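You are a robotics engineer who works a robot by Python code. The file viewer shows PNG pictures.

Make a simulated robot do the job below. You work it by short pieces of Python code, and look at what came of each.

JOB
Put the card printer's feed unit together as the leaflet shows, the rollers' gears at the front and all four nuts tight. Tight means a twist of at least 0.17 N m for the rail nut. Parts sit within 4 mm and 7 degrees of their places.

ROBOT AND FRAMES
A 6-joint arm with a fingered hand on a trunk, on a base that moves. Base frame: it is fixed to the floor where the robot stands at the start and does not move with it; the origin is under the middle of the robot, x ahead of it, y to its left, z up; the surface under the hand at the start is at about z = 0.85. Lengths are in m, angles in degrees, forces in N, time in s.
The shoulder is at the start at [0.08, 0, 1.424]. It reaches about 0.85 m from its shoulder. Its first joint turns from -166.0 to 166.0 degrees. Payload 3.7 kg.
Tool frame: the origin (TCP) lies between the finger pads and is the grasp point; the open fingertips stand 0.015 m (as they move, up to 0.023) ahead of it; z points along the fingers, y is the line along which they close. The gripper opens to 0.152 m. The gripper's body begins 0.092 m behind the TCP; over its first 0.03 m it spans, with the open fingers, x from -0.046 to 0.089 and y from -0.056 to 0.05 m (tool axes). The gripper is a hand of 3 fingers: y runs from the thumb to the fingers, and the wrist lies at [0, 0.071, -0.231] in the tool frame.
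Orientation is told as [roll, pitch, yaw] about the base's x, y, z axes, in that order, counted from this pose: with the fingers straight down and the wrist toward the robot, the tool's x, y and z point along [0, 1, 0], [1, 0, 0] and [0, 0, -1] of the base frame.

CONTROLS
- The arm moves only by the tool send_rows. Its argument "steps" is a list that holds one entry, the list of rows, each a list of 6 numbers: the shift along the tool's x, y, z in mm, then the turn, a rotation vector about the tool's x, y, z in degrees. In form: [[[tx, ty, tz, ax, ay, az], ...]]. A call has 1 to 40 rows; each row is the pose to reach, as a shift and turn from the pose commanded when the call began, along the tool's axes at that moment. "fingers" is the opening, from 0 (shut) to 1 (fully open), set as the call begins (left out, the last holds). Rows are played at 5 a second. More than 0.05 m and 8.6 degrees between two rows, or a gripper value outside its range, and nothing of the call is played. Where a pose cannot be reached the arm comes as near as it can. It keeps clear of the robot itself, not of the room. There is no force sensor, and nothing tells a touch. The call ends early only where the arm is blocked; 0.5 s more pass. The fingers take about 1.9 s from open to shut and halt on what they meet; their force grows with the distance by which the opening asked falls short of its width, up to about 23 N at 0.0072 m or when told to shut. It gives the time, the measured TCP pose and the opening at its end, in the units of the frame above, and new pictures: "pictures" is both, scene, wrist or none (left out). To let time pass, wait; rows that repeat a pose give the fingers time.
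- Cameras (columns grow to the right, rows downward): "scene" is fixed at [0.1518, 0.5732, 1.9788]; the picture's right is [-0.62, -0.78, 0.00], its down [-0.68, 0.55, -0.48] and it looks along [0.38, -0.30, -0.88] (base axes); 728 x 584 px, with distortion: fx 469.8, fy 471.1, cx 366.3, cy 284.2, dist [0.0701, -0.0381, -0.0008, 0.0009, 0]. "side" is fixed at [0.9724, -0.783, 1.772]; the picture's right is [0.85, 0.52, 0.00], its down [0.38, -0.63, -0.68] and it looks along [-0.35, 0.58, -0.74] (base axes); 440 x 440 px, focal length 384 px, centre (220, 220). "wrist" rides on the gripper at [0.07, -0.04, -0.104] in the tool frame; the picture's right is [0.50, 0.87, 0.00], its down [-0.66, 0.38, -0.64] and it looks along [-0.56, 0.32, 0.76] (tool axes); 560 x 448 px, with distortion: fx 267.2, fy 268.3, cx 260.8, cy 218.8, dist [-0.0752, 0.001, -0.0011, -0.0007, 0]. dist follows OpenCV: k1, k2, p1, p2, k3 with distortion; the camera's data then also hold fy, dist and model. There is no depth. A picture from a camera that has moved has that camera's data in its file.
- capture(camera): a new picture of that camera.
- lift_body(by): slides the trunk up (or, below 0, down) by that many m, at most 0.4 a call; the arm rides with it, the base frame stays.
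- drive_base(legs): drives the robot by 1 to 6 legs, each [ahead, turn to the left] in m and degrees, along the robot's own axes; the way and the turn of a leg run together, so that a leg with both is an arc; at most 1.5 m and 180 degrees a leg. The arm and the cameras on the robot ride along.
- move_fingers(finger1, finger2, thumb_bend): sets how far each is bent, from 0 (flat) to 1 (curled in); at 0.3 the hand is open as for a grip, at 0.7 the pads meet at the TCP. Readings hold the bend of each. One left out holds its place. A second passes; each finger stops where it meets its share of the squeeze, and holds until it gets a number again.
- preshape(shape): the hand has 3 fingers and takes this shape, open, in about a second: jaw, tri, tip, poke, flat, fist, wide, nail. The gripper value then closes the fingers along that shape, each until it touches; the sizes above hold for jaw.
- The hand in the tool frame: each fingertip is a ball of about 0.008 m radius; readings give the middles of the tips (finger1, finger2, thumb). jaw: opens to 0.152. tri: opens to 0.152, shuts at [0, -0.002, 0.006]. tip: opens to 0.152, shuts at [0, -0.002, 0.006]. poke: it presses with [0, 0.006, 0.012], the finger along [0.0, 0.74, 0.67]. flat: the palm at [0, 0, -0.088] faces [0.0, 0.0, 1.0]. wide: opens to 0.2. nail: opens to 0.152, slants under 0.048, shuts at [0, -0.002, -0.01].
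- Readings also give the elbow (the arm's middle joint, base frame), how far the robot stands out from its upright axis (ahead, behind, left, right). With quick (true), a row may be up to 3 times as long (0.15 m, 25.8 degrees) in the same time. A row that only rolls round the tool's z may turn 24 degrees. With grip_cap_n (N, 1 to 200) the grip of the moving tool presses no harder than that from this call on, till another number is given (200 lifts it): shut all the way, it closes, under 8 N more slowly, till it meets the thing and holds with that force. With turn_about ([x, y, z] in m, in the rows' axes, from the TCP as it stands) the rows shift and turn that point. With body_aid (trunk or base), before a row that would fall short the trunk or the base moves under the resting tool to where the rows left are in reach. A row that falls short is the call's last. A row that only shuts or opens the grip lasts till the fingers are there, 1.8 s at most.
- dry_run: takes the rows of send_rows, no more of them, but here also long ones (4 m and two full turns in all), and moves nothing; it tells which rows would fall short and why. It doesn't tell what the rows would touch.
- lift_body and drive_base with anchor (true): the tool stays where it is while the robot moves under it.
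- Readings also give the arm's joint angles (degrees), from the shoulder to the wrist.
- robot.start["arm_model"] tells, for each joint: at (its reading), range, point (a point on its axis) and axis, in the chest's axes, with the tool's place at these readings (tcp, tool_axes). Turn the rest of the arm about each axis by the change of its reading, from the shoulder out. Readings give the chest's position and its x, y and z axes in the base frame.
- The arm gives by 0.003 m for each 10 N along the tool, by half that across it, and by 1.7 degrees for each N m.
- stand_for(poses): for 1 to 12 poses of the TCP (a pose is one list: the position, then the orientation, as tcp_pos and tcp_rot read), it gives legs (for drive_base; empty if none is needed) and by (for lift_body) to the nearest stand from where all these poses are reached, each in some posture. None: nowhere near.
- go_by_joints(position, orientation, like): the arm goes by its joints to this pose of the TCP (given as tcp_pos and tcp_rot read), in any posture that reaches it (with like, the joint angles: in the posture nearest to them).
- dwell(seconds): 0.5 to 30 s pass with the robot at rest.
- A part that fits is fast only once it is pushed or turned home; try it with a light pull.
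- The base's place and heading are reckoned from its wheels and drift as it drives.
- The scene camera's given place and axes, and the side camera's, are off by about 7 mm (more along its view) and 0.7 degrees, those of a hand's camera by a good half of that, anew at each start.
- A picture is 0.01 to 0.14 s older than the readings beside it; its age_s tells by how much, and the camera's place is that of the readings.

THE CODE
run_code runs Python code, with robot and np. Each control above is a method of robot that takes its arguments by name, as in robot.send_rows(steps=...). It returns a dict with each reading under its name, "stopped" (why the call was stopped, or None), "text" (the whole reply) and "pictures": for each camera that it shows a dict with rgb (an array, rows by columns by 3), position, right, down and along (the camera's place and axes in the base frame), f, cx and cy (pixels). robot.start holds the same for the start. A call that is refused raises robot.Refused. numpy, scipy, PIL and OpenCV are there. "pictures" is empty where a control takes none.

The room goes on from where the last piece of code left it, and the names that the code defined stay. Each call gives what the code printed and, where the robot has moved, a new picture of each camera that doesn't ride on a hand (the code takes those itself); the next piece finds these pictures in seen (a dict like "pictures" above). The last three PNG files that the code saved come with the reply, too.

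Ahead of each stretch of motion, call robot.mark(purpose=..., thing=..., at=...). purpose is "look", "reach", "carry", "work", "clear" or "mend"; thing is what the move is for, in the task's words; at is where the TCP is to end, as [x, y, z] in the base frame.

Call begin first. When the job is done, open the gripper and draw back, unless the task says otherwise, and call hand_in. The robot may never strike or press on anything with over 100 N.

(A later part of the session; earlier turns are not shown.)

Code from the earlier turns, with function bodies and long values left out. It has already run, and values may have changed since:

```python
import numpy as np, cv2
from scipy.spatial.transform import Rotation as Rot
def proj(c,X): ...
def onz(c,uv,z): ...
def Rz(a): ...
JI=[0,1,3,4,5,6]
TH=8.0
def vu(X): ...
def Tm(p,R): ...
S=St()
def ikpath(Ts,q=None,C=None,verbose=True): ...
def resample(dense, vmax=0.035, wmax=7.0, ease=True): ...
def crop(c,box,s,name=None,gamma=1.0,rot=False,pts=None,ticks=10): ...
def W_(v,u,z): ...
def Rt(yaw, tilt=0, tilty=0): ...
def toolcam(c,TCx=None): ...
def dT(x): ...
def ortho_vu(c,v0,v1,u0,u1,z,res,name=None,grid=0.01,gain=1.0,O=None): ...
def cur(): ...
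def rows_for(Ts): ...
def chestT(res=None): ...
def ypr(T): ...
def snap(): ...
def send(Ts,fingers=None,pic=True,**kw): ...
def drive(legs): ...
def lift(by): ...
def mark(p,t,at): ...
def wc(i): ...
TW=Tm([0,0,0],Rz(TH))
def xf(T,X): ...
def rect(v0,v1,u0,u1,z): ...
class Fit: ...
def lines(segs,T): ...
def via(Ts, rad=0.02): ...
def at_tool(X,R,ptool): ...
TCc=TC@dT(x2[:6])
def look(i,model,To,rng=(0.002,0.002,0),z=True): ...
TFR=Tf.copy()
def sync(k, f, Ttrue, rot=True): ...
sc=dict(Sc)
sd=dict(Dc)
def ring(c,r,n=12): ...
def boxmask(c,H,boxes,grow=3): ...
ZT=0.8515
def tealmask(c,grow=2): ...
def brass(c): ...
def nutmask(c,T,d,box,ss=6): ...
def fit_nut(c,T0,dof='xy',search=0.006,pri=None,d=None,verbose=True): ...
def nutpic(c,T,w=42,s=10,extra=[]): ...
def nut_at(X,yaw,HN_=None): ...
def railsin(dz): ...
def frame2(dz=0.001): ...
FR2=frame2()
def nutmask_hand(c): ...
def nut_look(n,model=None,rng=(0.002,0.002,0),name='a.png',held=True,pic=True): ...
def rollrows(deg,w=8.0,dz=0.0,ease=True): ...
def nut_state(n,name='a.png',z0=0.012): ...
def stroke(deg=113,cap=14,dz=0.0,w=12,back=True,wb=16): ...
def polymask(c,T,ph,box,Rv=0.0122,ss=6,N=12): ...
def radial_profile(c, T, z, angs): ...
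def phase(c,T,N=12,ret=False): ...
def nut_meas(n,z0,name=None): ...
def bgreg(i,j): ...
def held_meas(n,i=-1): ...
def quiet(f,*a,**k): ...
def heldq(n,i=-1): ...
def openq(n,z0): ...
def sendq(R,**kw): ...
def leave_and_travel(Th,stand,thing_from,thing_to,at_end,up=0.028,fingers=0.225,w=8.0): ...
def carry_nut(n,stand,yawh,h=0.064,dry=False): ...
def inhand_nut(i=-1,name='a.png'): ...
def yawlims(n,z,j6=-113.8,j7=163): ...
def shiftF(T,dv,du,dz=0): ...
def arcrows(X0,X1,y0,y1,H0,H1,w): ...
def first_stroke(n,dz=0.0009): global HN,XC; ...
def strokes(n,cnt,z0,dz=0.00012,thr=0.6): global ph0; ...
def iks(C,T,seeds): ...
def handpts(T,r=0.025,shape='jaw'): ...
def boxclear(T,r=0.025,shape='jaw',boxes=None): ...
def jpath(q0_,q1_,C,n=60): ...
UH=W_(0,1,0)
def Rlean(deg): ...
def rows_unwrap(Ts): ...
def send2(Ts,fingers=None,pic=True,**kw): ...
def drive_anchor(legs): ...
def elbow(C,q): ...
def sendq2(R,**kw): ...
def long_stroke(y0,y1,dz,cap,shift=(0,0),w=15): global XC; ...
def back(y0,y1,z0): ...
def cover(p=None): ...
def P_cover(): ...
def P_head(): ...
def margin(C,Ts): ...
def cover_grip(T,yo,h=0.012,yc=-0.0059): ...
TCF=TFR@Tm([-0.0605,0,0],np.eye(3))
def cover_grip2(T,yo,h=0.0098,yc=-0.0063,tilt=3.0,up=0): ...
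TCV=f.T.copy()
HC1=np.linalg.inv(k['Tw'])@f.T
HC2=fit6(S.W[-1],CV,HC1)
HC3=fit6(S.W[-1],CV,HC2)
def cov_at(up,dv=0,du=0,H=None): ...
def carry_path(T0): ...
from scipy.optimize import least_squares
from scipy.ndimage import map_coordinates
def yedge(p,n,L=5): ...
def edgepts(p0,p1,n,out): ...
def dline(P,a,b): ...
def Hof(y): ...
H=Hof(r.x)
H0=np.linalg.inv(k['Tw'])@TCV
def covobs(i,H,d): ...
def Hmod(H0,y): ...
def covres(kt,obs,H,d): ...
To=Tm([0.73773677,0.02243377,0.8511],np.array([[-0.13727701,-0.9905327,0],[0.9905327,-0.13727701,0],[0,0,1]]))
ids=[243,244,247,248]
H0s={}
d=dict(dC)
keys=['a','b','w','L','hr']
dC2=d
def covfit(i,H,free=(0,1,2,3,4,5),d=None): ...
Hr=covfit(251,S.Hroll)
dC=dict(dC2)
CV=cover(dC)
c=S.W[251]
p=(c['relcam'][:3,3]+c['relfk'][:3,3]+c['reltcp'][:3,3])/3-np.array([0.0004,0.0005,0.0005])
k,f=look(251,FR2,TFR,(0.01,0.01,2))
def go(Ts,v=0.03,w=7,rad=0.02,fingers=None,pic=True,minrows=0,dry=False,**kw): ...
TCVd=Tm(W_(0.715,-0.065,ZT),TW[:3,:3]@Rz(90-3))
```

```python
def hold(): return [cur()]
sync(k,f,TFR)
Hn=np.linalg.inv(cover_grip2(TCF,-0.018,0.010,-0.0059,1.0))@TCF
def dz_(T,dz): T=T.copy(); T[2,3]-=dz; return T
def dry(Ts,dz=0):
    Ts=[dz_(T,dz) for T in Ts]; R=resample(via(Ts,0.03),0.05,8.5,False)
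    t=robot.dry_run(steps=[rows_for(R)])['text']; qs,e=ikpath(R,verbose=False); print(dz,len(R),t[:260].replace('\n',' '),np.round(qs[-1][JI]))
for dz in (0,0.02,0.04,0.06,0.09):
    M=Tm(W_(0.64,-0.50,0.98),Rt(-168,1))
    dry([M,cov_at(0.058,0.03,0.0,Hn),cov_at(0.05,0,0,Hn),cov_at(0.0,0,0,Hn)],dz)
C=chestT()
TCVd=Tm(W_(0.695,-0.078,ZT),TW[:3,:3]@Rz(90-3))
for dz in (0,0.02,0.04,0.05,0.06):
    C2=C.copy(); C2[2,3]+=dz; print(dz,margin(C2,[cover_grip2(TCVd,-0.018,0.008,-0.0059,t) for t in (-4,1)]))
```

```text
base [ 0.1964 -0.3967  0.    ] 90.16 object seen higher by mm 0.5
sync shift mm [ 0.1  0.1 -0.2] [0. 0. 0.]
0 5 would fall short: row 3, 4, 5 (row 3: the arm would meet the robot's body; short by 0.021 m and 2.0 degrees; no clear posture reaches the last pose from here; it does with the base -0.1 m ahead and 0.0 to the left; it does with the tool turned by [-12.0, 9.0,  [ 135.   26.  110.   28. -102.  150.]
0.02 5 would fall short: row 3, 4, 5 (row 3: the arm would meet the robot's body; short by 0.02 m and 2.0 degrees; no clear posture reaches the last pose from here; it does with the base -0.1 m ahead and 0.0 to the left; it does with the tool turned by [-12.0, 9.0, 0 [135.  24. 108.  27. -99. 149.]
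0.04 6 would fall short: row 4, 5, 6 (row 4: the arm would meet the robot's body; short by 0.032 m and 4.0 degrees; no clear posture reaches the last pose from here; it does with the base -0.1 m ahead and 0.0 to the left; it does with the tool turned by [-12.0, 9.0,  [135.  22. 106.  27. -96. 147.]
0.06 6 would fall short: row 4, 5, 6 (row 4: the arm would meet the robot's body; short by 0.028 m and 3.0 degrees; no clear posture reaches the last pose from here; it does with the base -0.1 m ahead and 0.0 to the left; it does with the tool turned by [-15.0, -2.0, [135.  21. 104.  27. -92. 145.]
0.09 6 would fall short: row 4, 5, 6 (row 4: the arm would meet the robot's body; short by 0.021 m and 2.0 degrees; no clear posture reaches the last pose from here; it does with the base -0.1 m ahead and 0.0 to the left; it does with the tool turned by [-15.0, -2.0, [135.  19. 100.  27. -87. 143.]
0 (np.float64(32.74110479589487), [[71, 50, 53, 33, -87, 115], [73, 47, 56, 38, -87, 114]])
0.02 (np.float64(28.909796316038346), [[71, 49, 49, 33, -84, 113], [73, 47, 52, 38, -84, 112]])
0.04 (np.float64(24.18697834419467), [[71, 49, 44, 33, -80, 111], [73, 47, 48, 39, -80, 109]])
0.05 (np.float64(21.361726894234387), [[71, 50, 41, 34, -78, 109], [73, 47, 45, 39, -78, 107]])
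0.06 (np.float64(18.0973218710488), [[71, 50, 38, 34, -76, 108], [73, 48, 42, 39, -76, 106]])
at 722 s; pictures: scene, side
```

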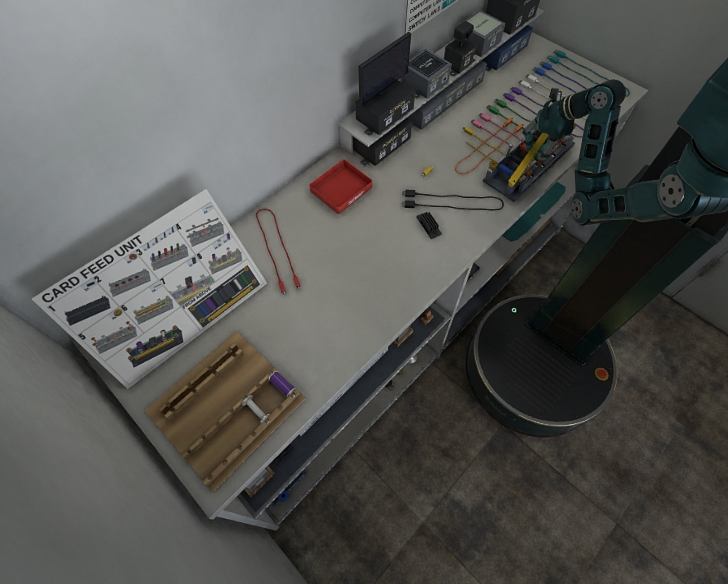

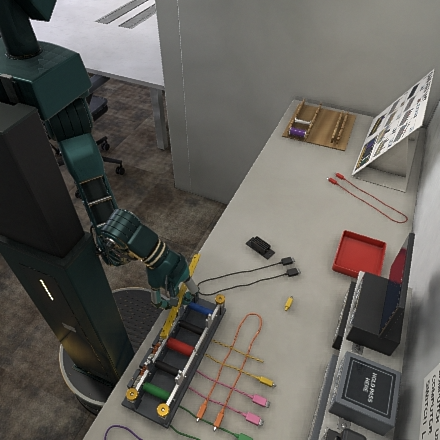

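```python
def sh_(T,db,dz): T=T.copy(); T[2,3]-=dz; T[:3,3]+=S.B[:3,0]*db; return T
def dry2(Ts,db,dz=0):
    Ts=[sh_(T,db,dz) for T in Ts]; R=resample(via(Ts,0.03),0.03,8.5,False)
    t=robot.dry_run(steps=[rows_for(R)])['text']; qs,e=ikpath(R,verbose=False); print(db,dz,len(R),t[:110].replace('\n',' '),np.round(qs[:,5].min()),np.round(qs[-1][JI]))
TCVd=Tm(W_(0.685,-0.080,ZT),TW[:3,:3]@Rz(90-3))
for db in (0.05,0.07,0.085,0.10,0.12):
    for dz in (0,0.02):
        dry2([cov_at(0.058,0.05,0.03,Hn),cov_at(0.05,-0.008,0,Hn),cov_at(0.0,-0.008,0,Hn)],db,dz)
        print('     pick',margin(chestT(),[sh_(cover_grip2(TCVd,-0.018,0.008,-0.0059,t),db,dz) for t in (-4,1)]))
```

```text
0.05 0 5 would fall short: row 3, 4, 5 (row 3: the arm would meet the robot's body; short by 0.011 m and 0.0 degrees; t -112.0 [ 130.   21.  119.   25. -105.  155.]
     pick (np.float64(27.699518006080496), [[66, 52, 48, 32, -82, 118], [67, 49, 52, 37, -82, 117]])
0.05 0.02 5 would fall short: row 3, 4, 5 (row 3: the arm would meet the robot's body; short by 0.01 m and 0.0 degrees; th -109.0 [ 130.   19.  117.   25. -101.  154.]
     pick (np.float64(23.318344542213296), [[66, 52, 43, 32, -79, 116], [67, 49, 48, 37, -79, 114]])
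0.07 0 5 would fall short: row 4, 5 (row 4: the arm would meet the robot's body; short by 0.009 m and 0.0 degrees; the  -113.0 [ 128.   19.  122.   24. -105.  158.]
     pick (np.float64(21.876162182302053), [[64, 55, 42, 31, -79, 118], [66, 51, 47, 36, -79, 117]])
0.07 0.02 5 would fall short: row 4, 5 (row 4: the arm would meet the robot's body; short by 0.009 m and 0.0 degrees; the  -109.0 [ 128.   17.  120.   23. -101.  156.]
     pick (np.float64(16.503968708121732), [[64, 55, 37, 32, -75, 115], [66, 52, 43, 37, -76, 114]])
0.085 0 5 every row is in reach fingertips at the last pose, as now bent (base frame): [[0.589, -0.389, 0.915], [0.585,  -114.0 [ 126.   18.  124.   22. -105.  159.]
     pick (np.float64(16.21117147927535), [[62, 57, 36, 31, -75, 118], [64, 53, 43, 36, -77, 117]])
0.085 0.02 5 every row is in reach fingertips at the last pose, as now bent (base frame): [[0.589, -0.389, 0.895], [0.585,  -110.0 [ 126.   16.  122.   22. -102.  157.]
     pick (np.float64(9.147622774151635), [[62, 59, 29, 32, -71, 114], [64, 54, 38, 37, -73, 114]])
0.1 0 5 every row is in reach fingertips at the last pose, as now bent (base frame): [[0.587, -0.374, 0.915], [0.582,  -114.0 [ 123.   17.  126.   21. -106.  161.]
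     pick (np.float64(8.175010250892303), [[61, 61, 28, 32, -71, 116], [63, 56, 38, 36, -74, 116]])
0.1 0.02 5 every row is in reach fingertips at the last pose, as now bent (base frame): [[0.587, -0.374, 0.895], [0.582,  -110.0 [ 123.   15.  124.   21. -102.  159.]
     pick (np.float64(-1.1248530851143803), [[61, 67, 11, 35, -61, 109]])
0.12 0 6 every row is in reach fingertips at the last pose, as now bent (base frame): [[0.584, -0.354, 0.915], [0.579,  -115.0 [ 120.   16.  128.   19. -106.  163.]
     pick (np.float64(-1.5994438946743808), [[59, 74, 2, 35, -56, 108]])
0.12 0.02 6 every row is in reach fingertips at the last pose, as now bent (base frame): [[0.584, -0.354, 0.895], [0.579,  -111.0 [ 120.   13.  126.   19. -102.  161.]
     pick (np.float64(-2.2137152142530265), [[59, 61, 26, 31, -67, 117]])
at 722 s; pictures: scene, side
```

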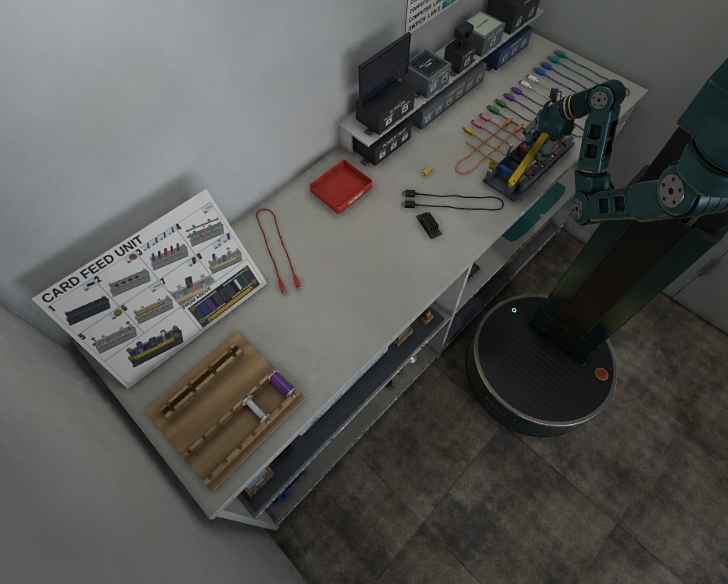

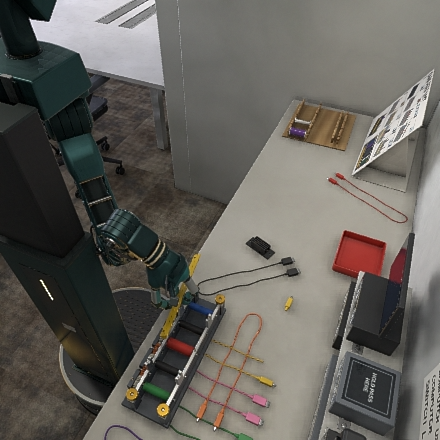

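```python
def emu(T,stand,dz):
    Bn=Tm(W_(stand[0],stand[1],0),Rz(stand[2]+TH)); T=S.B@np.linalg.inv(Bn)@T; T=T.copy(); T[2,3]-=dz; return T
def dry3(Ts,stand,dz=0):
    R=resample(via([emu(T,stand,dz) for T in Ts],0.03),0.04,8.5,False)
    t=robot.dry_run(steps=[rows_for(R)])['text']; qs,e=ikpath(R,verbose=False)
    return 'OK' if 'every row is in reach' in t else t[18:100], np.round(qs[-1][JI]).astype(int).tolist()
print(vu(S.B[:3,3]))
for u in (-0.40,-0.43,-0.46):
    for h in (80,70,60):
        dz=0.03; st=(0.196,u,h)
        hov=[cov_at(0.058,0.05,0.03,Hn),cov_at(0.05,-0.012,0,Hn)]
        print(u,h,dry3(hov+[cov_at(0.0,-0.012,0,Hn)],st,dz),'hover',round(margin(chestT(),[emu(T,st,dz) for T in hov])[0]),'pick',round(margin(chestT(),[emu(cover_grip2(TCVd,-0.018,0.008,-0.0059,t),st,dz) for t in (-4,1)])[0]))
```

```text
[ 0.1964 -0.3967  0.    ]
-0.4 80 ("row 4 (row 4: the arm would meet the robot's body; short by 0.038 m and 0.0 degree", [127, 20, 112, 29, -100, 147]) hover 13 pick 38
-0.4 70 ('OK', [118, 19, 115, 29, -101, 147]) hover 13 pick 43
-0.4 60 ('OK', [109, 17, 118, 30, -103, 147]) hover 11 pick 47
-0.43 80 ('OK', [124, 17, 117, 27, -101, 150]) hover 10 pick 33
-0.43 70 ('OK', [115, 16, 120, 28, -102, 150]) hover 10 pick 38
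-0.43 60 ('OK', [106, 14, 123, 28, -103, 150]) hover 7 pick 42
-0.46 80 ('OK', [120, 15, 121, 25, -101, 154]) hover 7 pick 25
-0.46 70 ('OK', [111, 13, 124, 26, -102, 153]) hover 7 pick 31
-0.46 60 ('OK', [102, 11, 127, 26, -103, 153]) hover 5 pick 36
at 722 s; pictures: scene, side
```

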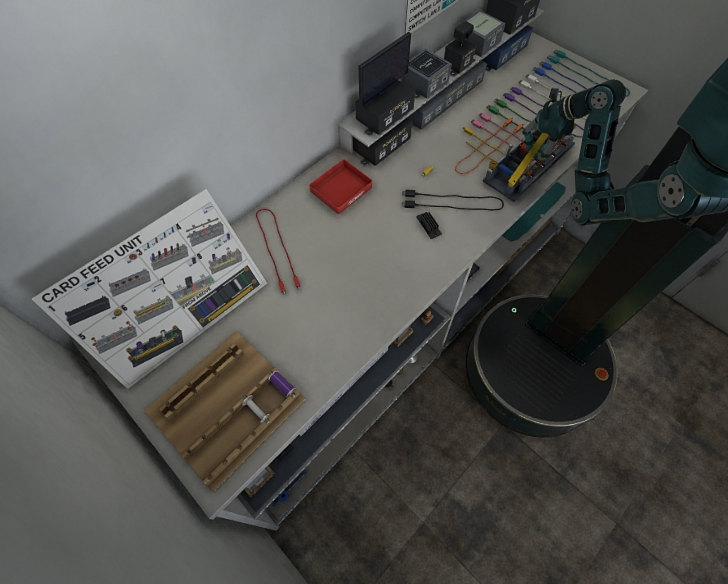

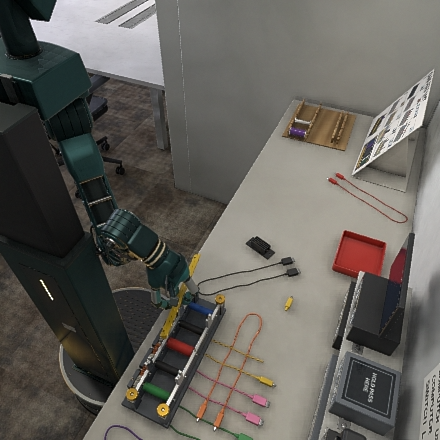

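```python
def level_hand(H,X,yaw,tilt):
    ty=min(np.arange(-12,12,0.05),key=lambda a:abs((Rt(yaw,tilt,a)@H[:3,1])[2]))
    return at_tool(X,Rt(yaw,tilt,ty),[0,-0.005,0.005]),ty
Td,ty=level_hand(S.H,W_(0.705,-0.075,ZT+0.009),-93,-4); print(ty)
Th=Td.copy(); Th[2,3]+=0.05
mark('mend','gear cover',Td[:3,3])
lift(0.035)
a=np.radians(-18); L_=-0.02; Bn=S.B@Tm([L_*np.sin(a)/a,L_*(1-np.cos(a))/a,0],Rz(-18))
Tpre=S.B@np.linalg.inv(Bn)@Th; print(vu(Tpre[:3,3]),ypr(Tpre))
M=Tm(W_(0.655,-0.27,1.0),Rt(-132,2))
go([M,Tpre],v=0.028,w=5.5,rad=0.15,pic=False)
drive([[L_,-18]])
snap(); print(S.last['fingertips']); H=covfit(-1,S.H)
crop(toolcam(S.W[-1],TCc),(0,0,560,448),3,'a.png',1.3,pts=lines(CV[0],H))
```

```text
-4.9499999999999
t 723.2 stop None open 0.0249 bend [0.68, 0.68, 0.64] q [126.6, 27.4, 0.0, 124.9, 34.2, -111.7, 159.0] trunk [-0.668, 0.172]
[0.5791 0.0817 0.9158] [ -4.95  -4.   -75.  ]
ik worst 0.0000 min [  50.   27.   56.   33. -112.  122.] max [125.  50. 125.  34. -92. 159.] end [ 50.  50.  56.  34. -92. 122.]
t 728.4 stop None open 0.0213 bend [0.68, 0.68, 0.65] q [50.0, 50.2, 0.0, 55.1, 34.1, -91.6, 122.5] trunk [-0.668, 0.172]
t 730.1 stop None open 0.0226 bend [0.64, 0.64, 0.64] q [50.1, 49.9, 0.0, 55.5, 34.2, -91.7, 122.5] trunk [-0.668, 0.172]
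base [ 0.1928 -0.4142  0.    ] 72.37 [0.2373, -0.3457, 81.5]
pic 252 cmd [ 0.7035 -0.0757  0.9158] [ -4.95  -4.   -92.79] | cam [-0.1, -0.8, -0.2] [0.2, 0.01, -0.18] fk [0.6, -0.8, 2.7] [0.08, -0.1, -0.19] tcp [0.4, -0.9, -0.6]
[[0.0167, 0.0102, 0.0063], [-0.0163, 0.0092, 0.0059], [-0.0002, -0.02, 0.0069]]
-1 rot [ 0.5 14.6  0.1] sd [0. 0. 0. 0. 0. 0.] rms 0.00 n 3 tips [[-17.8, -31.0, 0.4], [-16.5, 1.8, 3.3], [12.3, -14.2, -2.1]]
at 730 s; pictures: scene, side, a.png
```

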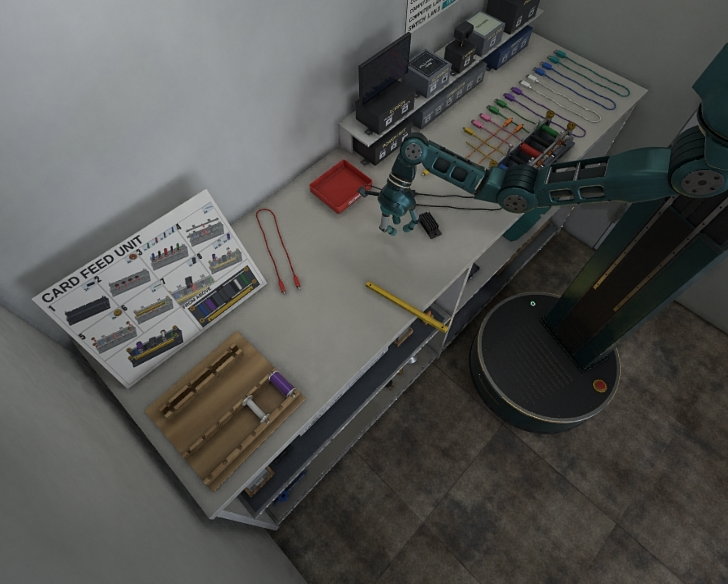

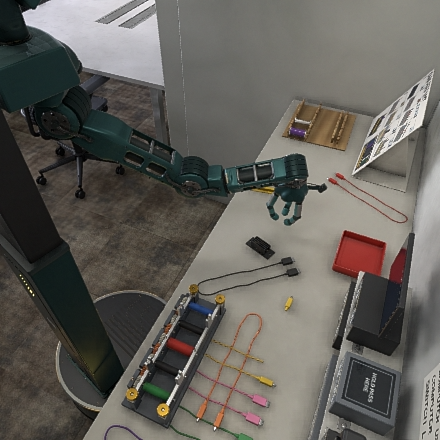

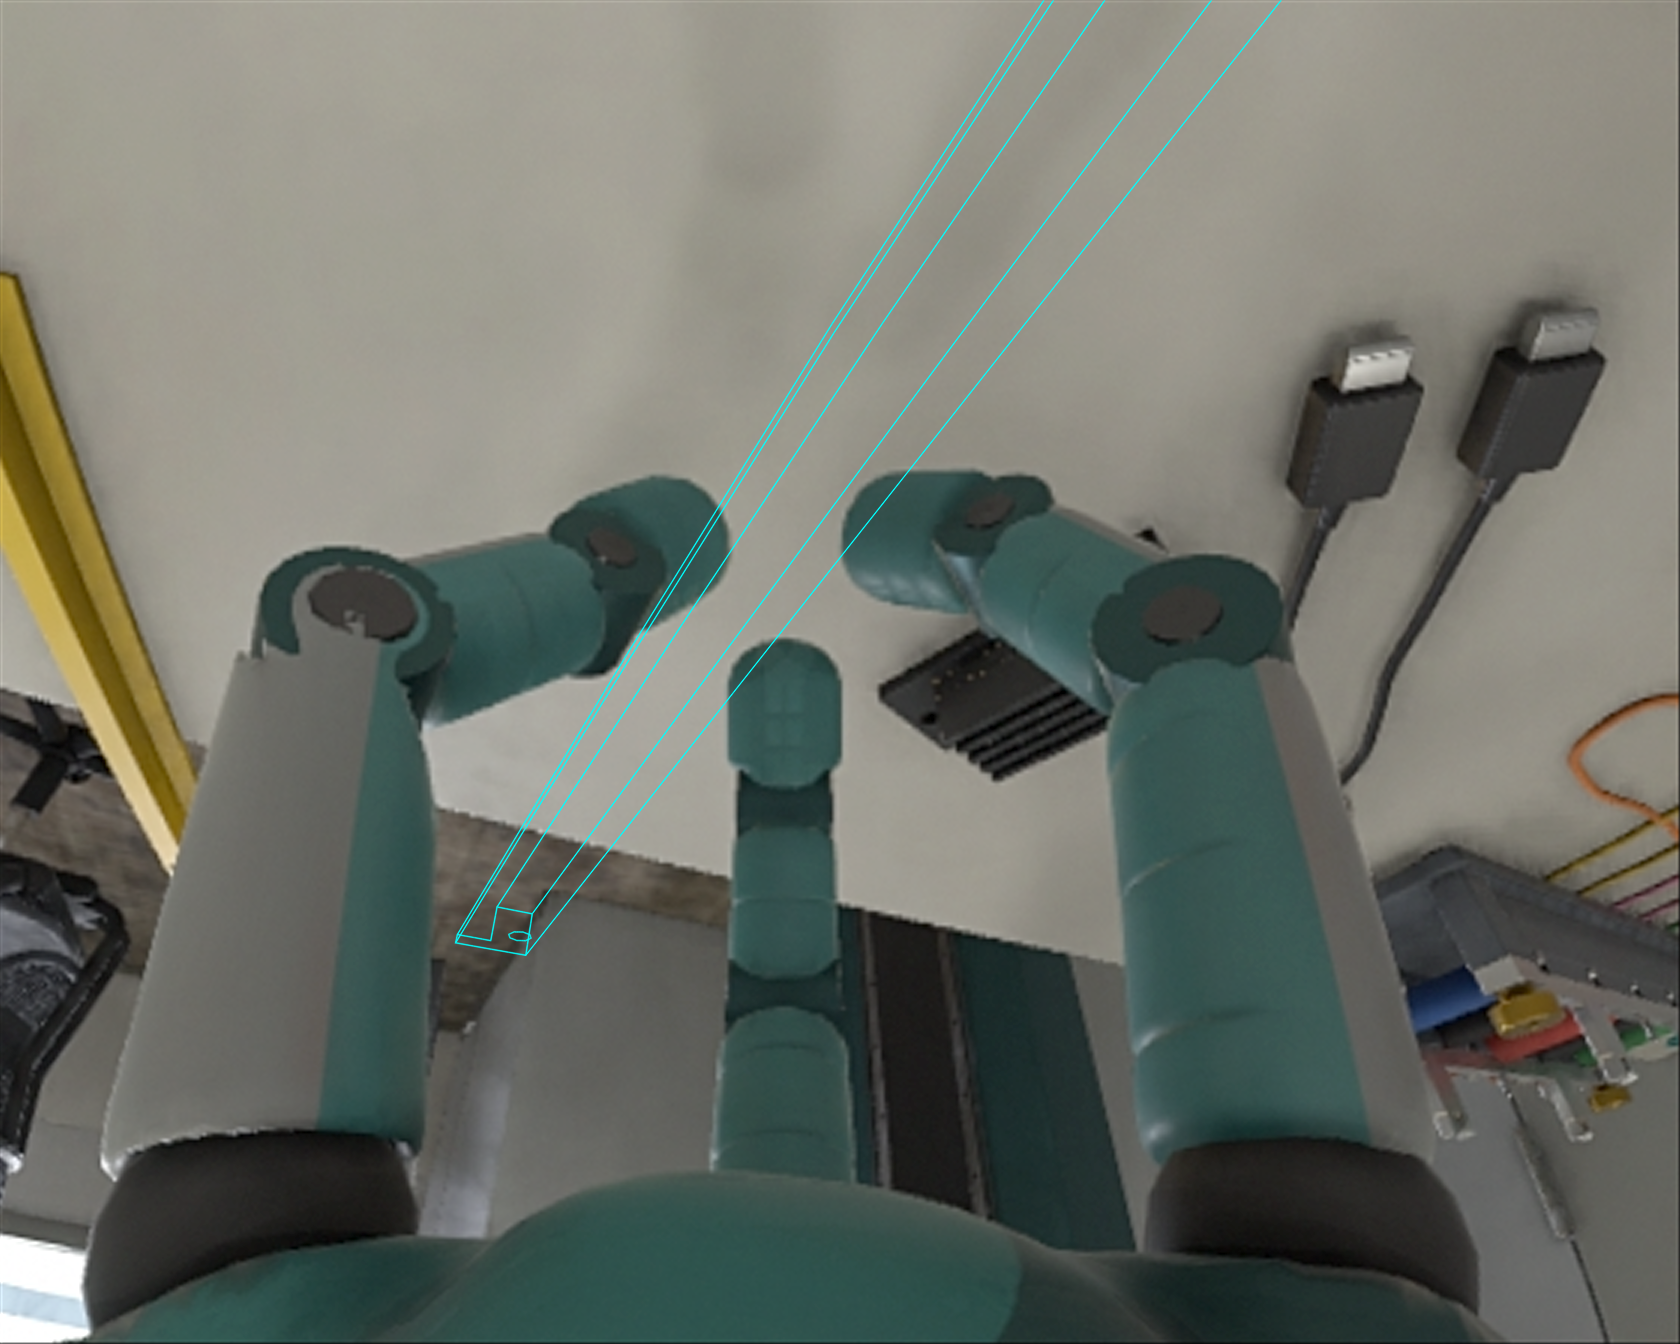

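```python
sc['rgb']=robot.capture(camera='scene')['pictures']['scene']['rgb']; sd['rgb']=robot.capture(camera='side')['pictures']['side']['rgb']
crop(sc,(350,265,465,345),12,'a.png',1.3)
k=wc(-1); crop(k,(0,70,100,310),6,'b.png',1.2)
ortho_vu(sc,0.42,0.80,-0.25,0.30,ZT+0.003,0.0004,'c.png',grid=0.05)
```

```text
at 730 s; pictures: a.png, b.png, c.png
```

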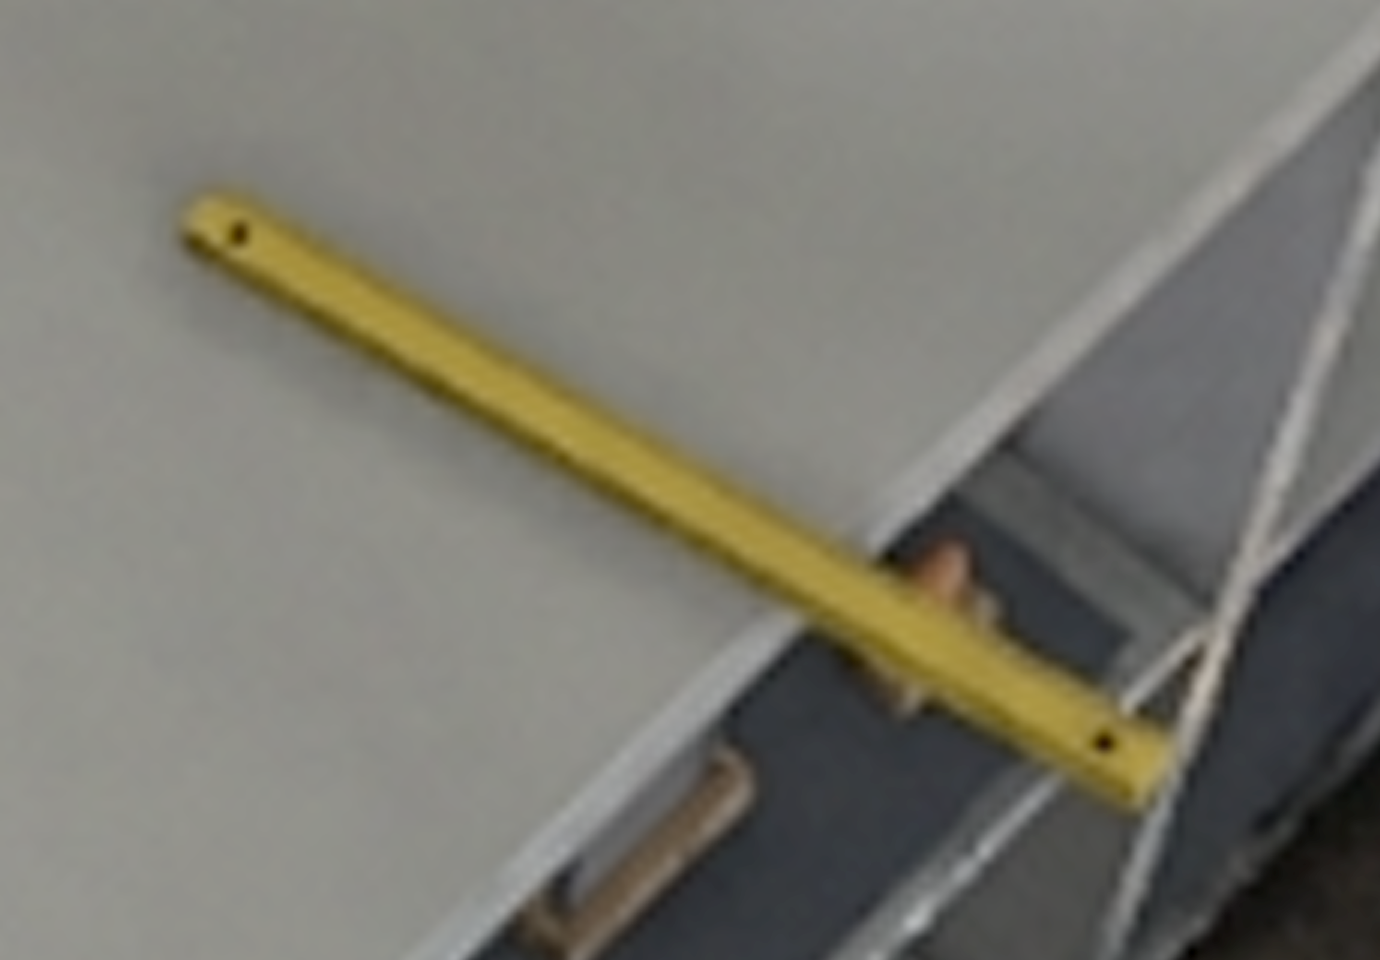

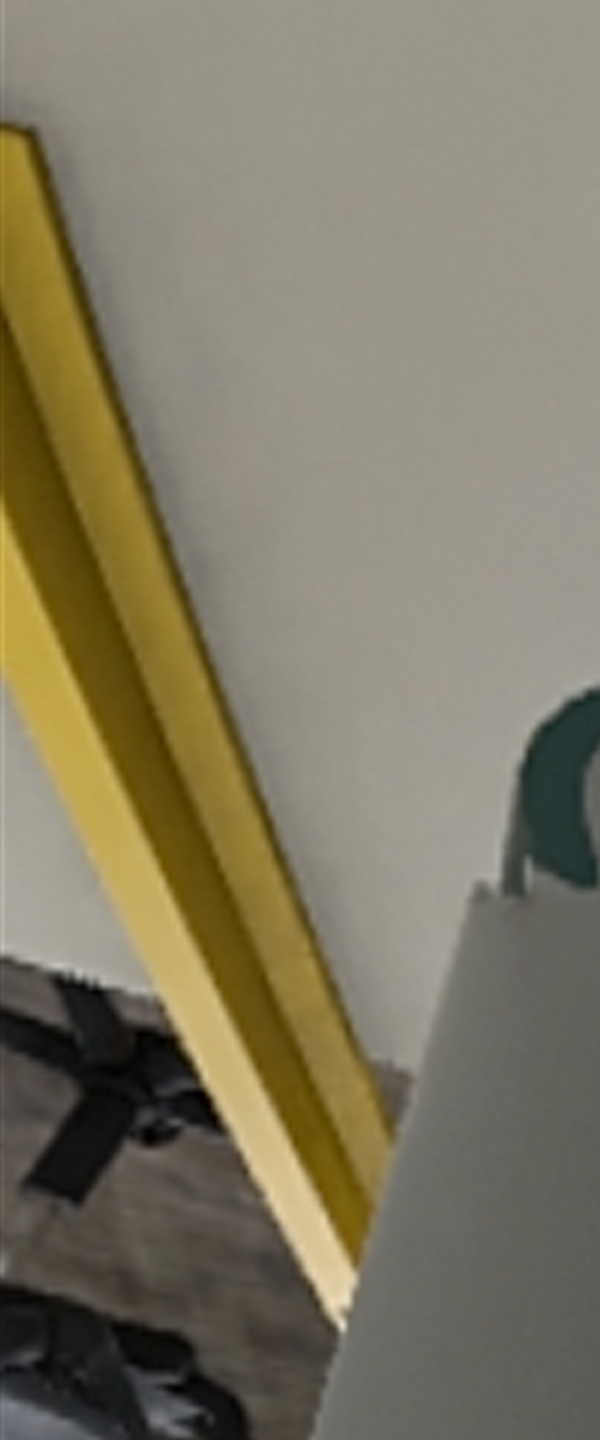

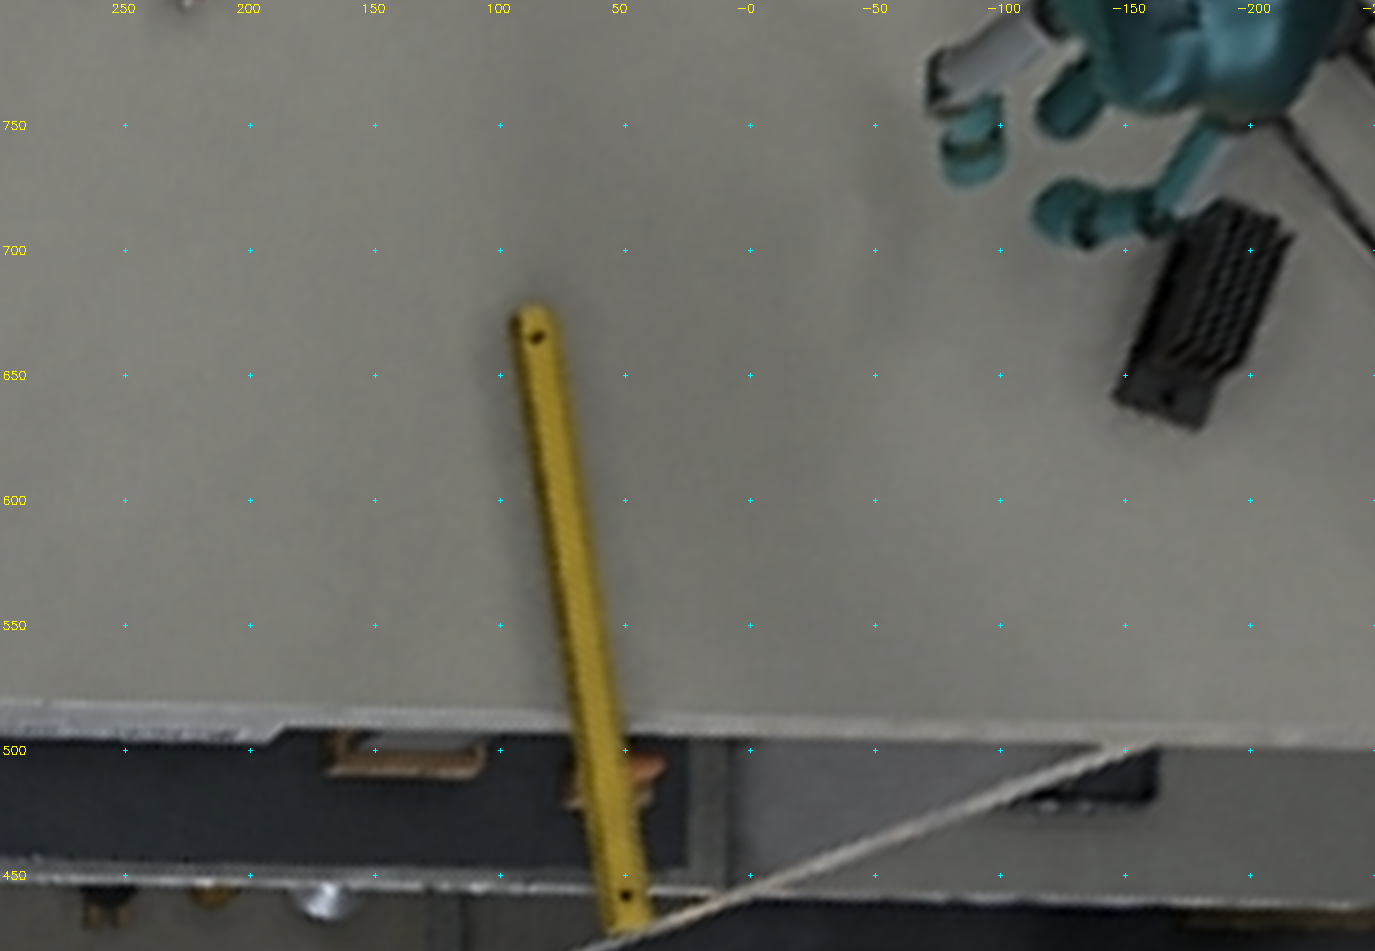

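```python
Lc=dC['L']
def prism(boxes,holes=None):
    sg=[]
    for b in boxes:
        sg+=rect(b[0],b[1],b[2],b[3],b[5])+rect(b[0],b[1],b[2],b[3],b[4])+[((x,y,b[4]),(x,y,b[5])) for x in b[:2] for y in b[2:4]]
    if holes: 
        for s in (-1,1): sg+=ring((holes[0],s*0.112,holes[1]),0.0029,8)
    return sg,boxes
CU=prism([(-0.00995,0,-Lc,Lc,0,0.012),(-0.01885,-0.00995,-Lc,Lc,0,0.0023)],(-0.00485,0.012))
CFd=prism([(0,0.012,-Lc,Lc,0,0.00995),(0,0.0023,-Lc,Lc,0.00995,0.01885)])
h1=onz(sc,(350+238/12,265+235/12),ZT+0.012); h2=onz(sc,(350+1104/12,265+741/12),ZT+0.012)
print(vu(h1),vu(h2),np.linalg.norm(h1-h2))
Yd=(h2-h1)/np.linalg.norm(h2-h1); Xd=np.cross(Yd,[0,0,1]); 
TU=Tm((h1+h2)/2+Xd*0.00485-[0,0,0.012],np.c_[Xd,Yd,[0,0,1]]); print(vu(TU[:3,3]),ypr(TU),Xd@UH)
k,f=look(-1,CU,TU,(0.006,0.006,1)); print(vu(f.T[:3,3]),ypr(f.T))
crop(k,(0,70,100,310),6,'b.png',1.2,pts=lines(CU[0],f.T))
TT=np.array([0,-0.032,0.0063])
def thumb_at(T,X,Z,Y=-0.04,tilt=0,p=TT): return at_tool(xf(T,[X,Y,Z]),T[:3,:3]@TW[:3,:3].T@Rt(-180,tilt),p)
G=thumb_at(TU,-0.002,0.036); print(vu(G[:3,3]),ypr(G))
go([G],dry=True)
```

```text
[0.6616 0.0892 0.8635] [0.4404 0.0534 0.8635] 0.2240593799509215
[0.5502 0.0761 0.8515] [ 180.     0.  -170.8] 0.987138797872267
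fit 0.667 median 0.316 dv,du mm [0.9 5.2] yaw 0.45 dz [3.6] n [370]
[0.5448 0.0759 0.8551] [ 180.      0.   -170.35]
[0.5951 0.049  0.8938] [  0.    0.  -80.8]
ik worst 0.0000 min [ 33.  39.  58.  34. -92. 123.] max [ 49.  48.  70.  34. -88. 125.] end [ 33.  39.  70.  34. -88. 125.]
7 rows every row is in reach
fingertips at the last pose, as now bent (base frame): [[0.582, 0.177, 0.889], [0.55, 0.167, 0.889], [0.556, 0.2, 0.889]]
at 730 s; pictures: scene, side, b.png
```

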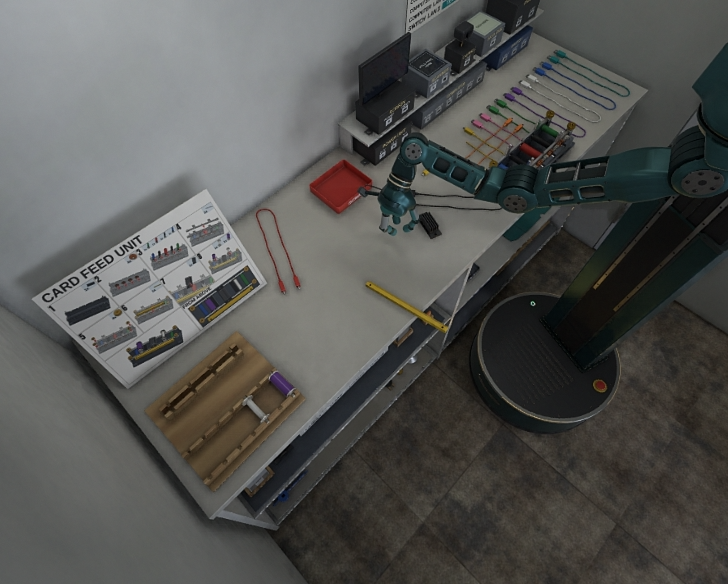

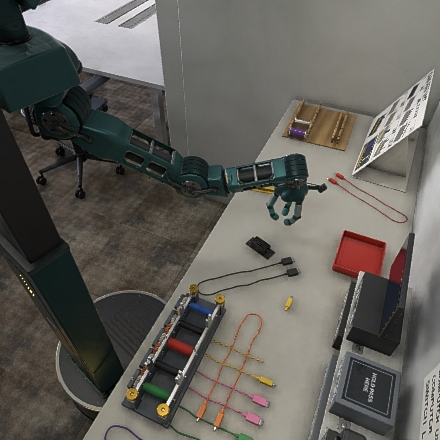

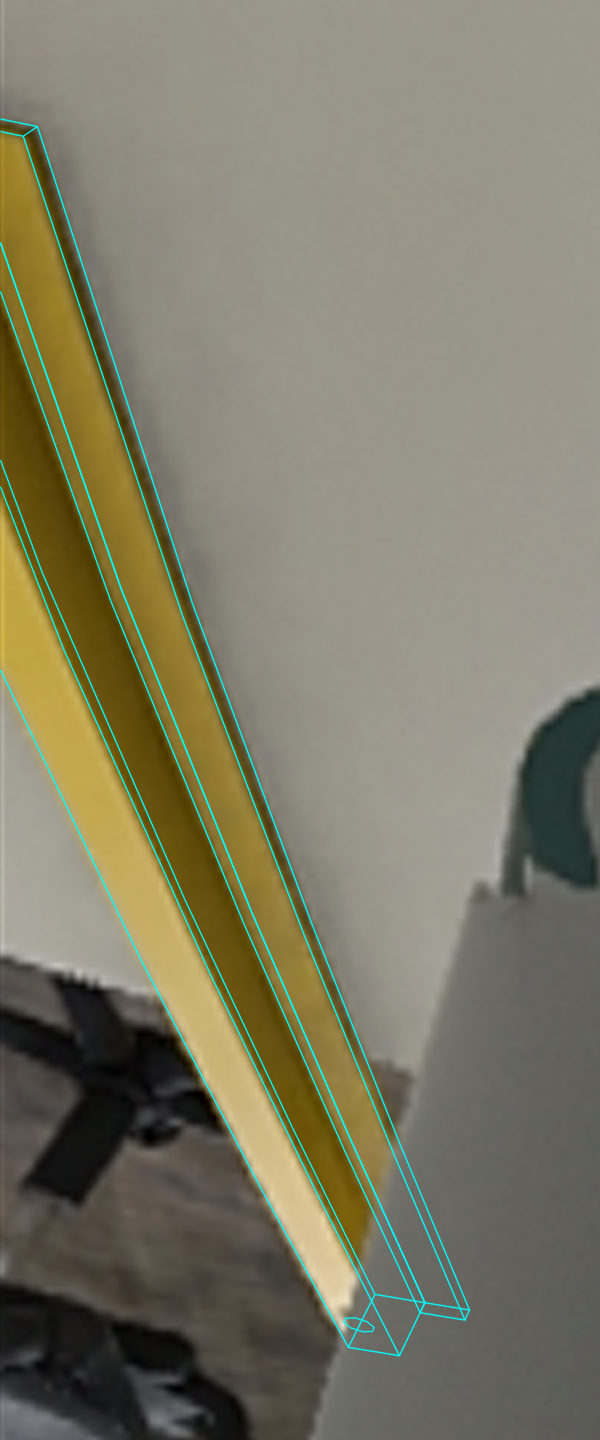

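```python
mark('mend','gear cover',thumb_at(TU,-0.002,0.0185)[:3,3])
go([G],v=0.028,fingers=0.315,grip_cap_n=7.5)
k,f=look(-1,CU,TU,(0.006,0.006,1)); print(vu(f.T[:3,3]),ypr(f.T))
crop(k,(60,0,460,400),4,'a.png',1.2,pts=lines(CU[0],f.T))
crop(k,(60,0,460,400),4,'b.png',1.2)
print(S.last['fingertips'])
```

```text
ik worst 0.0000 min [ 33.  39.  58.  34. -92. 123.] max [ 49.  48.  70.  34. -88. 125.] end [ 33.  39.  70.  34. -88. 125.]
t 731.9 stop None open 0.0476 bend [0.57, 0.58, 0.57] q [33.1, 39.7, 0.0, 70.6, 33.5, -87.8, 125.8] trunk [-0.668, 0.172]
pic 253 cmd [0.5951 0.049  0.8938] [  0.    0.  -80.8] | cam [-0.2, 0.4, 0.7] [-0.21, 0.1, -0.31] fk [0.6, -0.6, 2.9] [-0.23, 0.09, -0.26] tcp [-0.5, -0.0, 1.9]
fit 0.468 median 0.177 dv,du mm [4.2 8.3] yaw 0.58 dz [-1.4] n [210]
[0.5413 0.0783 0.8501] [-180.      0.   -170.23]
[[0.0275, 0.0166, 0.0066], [-0.0275, 0.0159, 0.0056], [0.0, -0.032, 0.0058]]
at 732 s; pictures: scene, side, a.png, b.png
```

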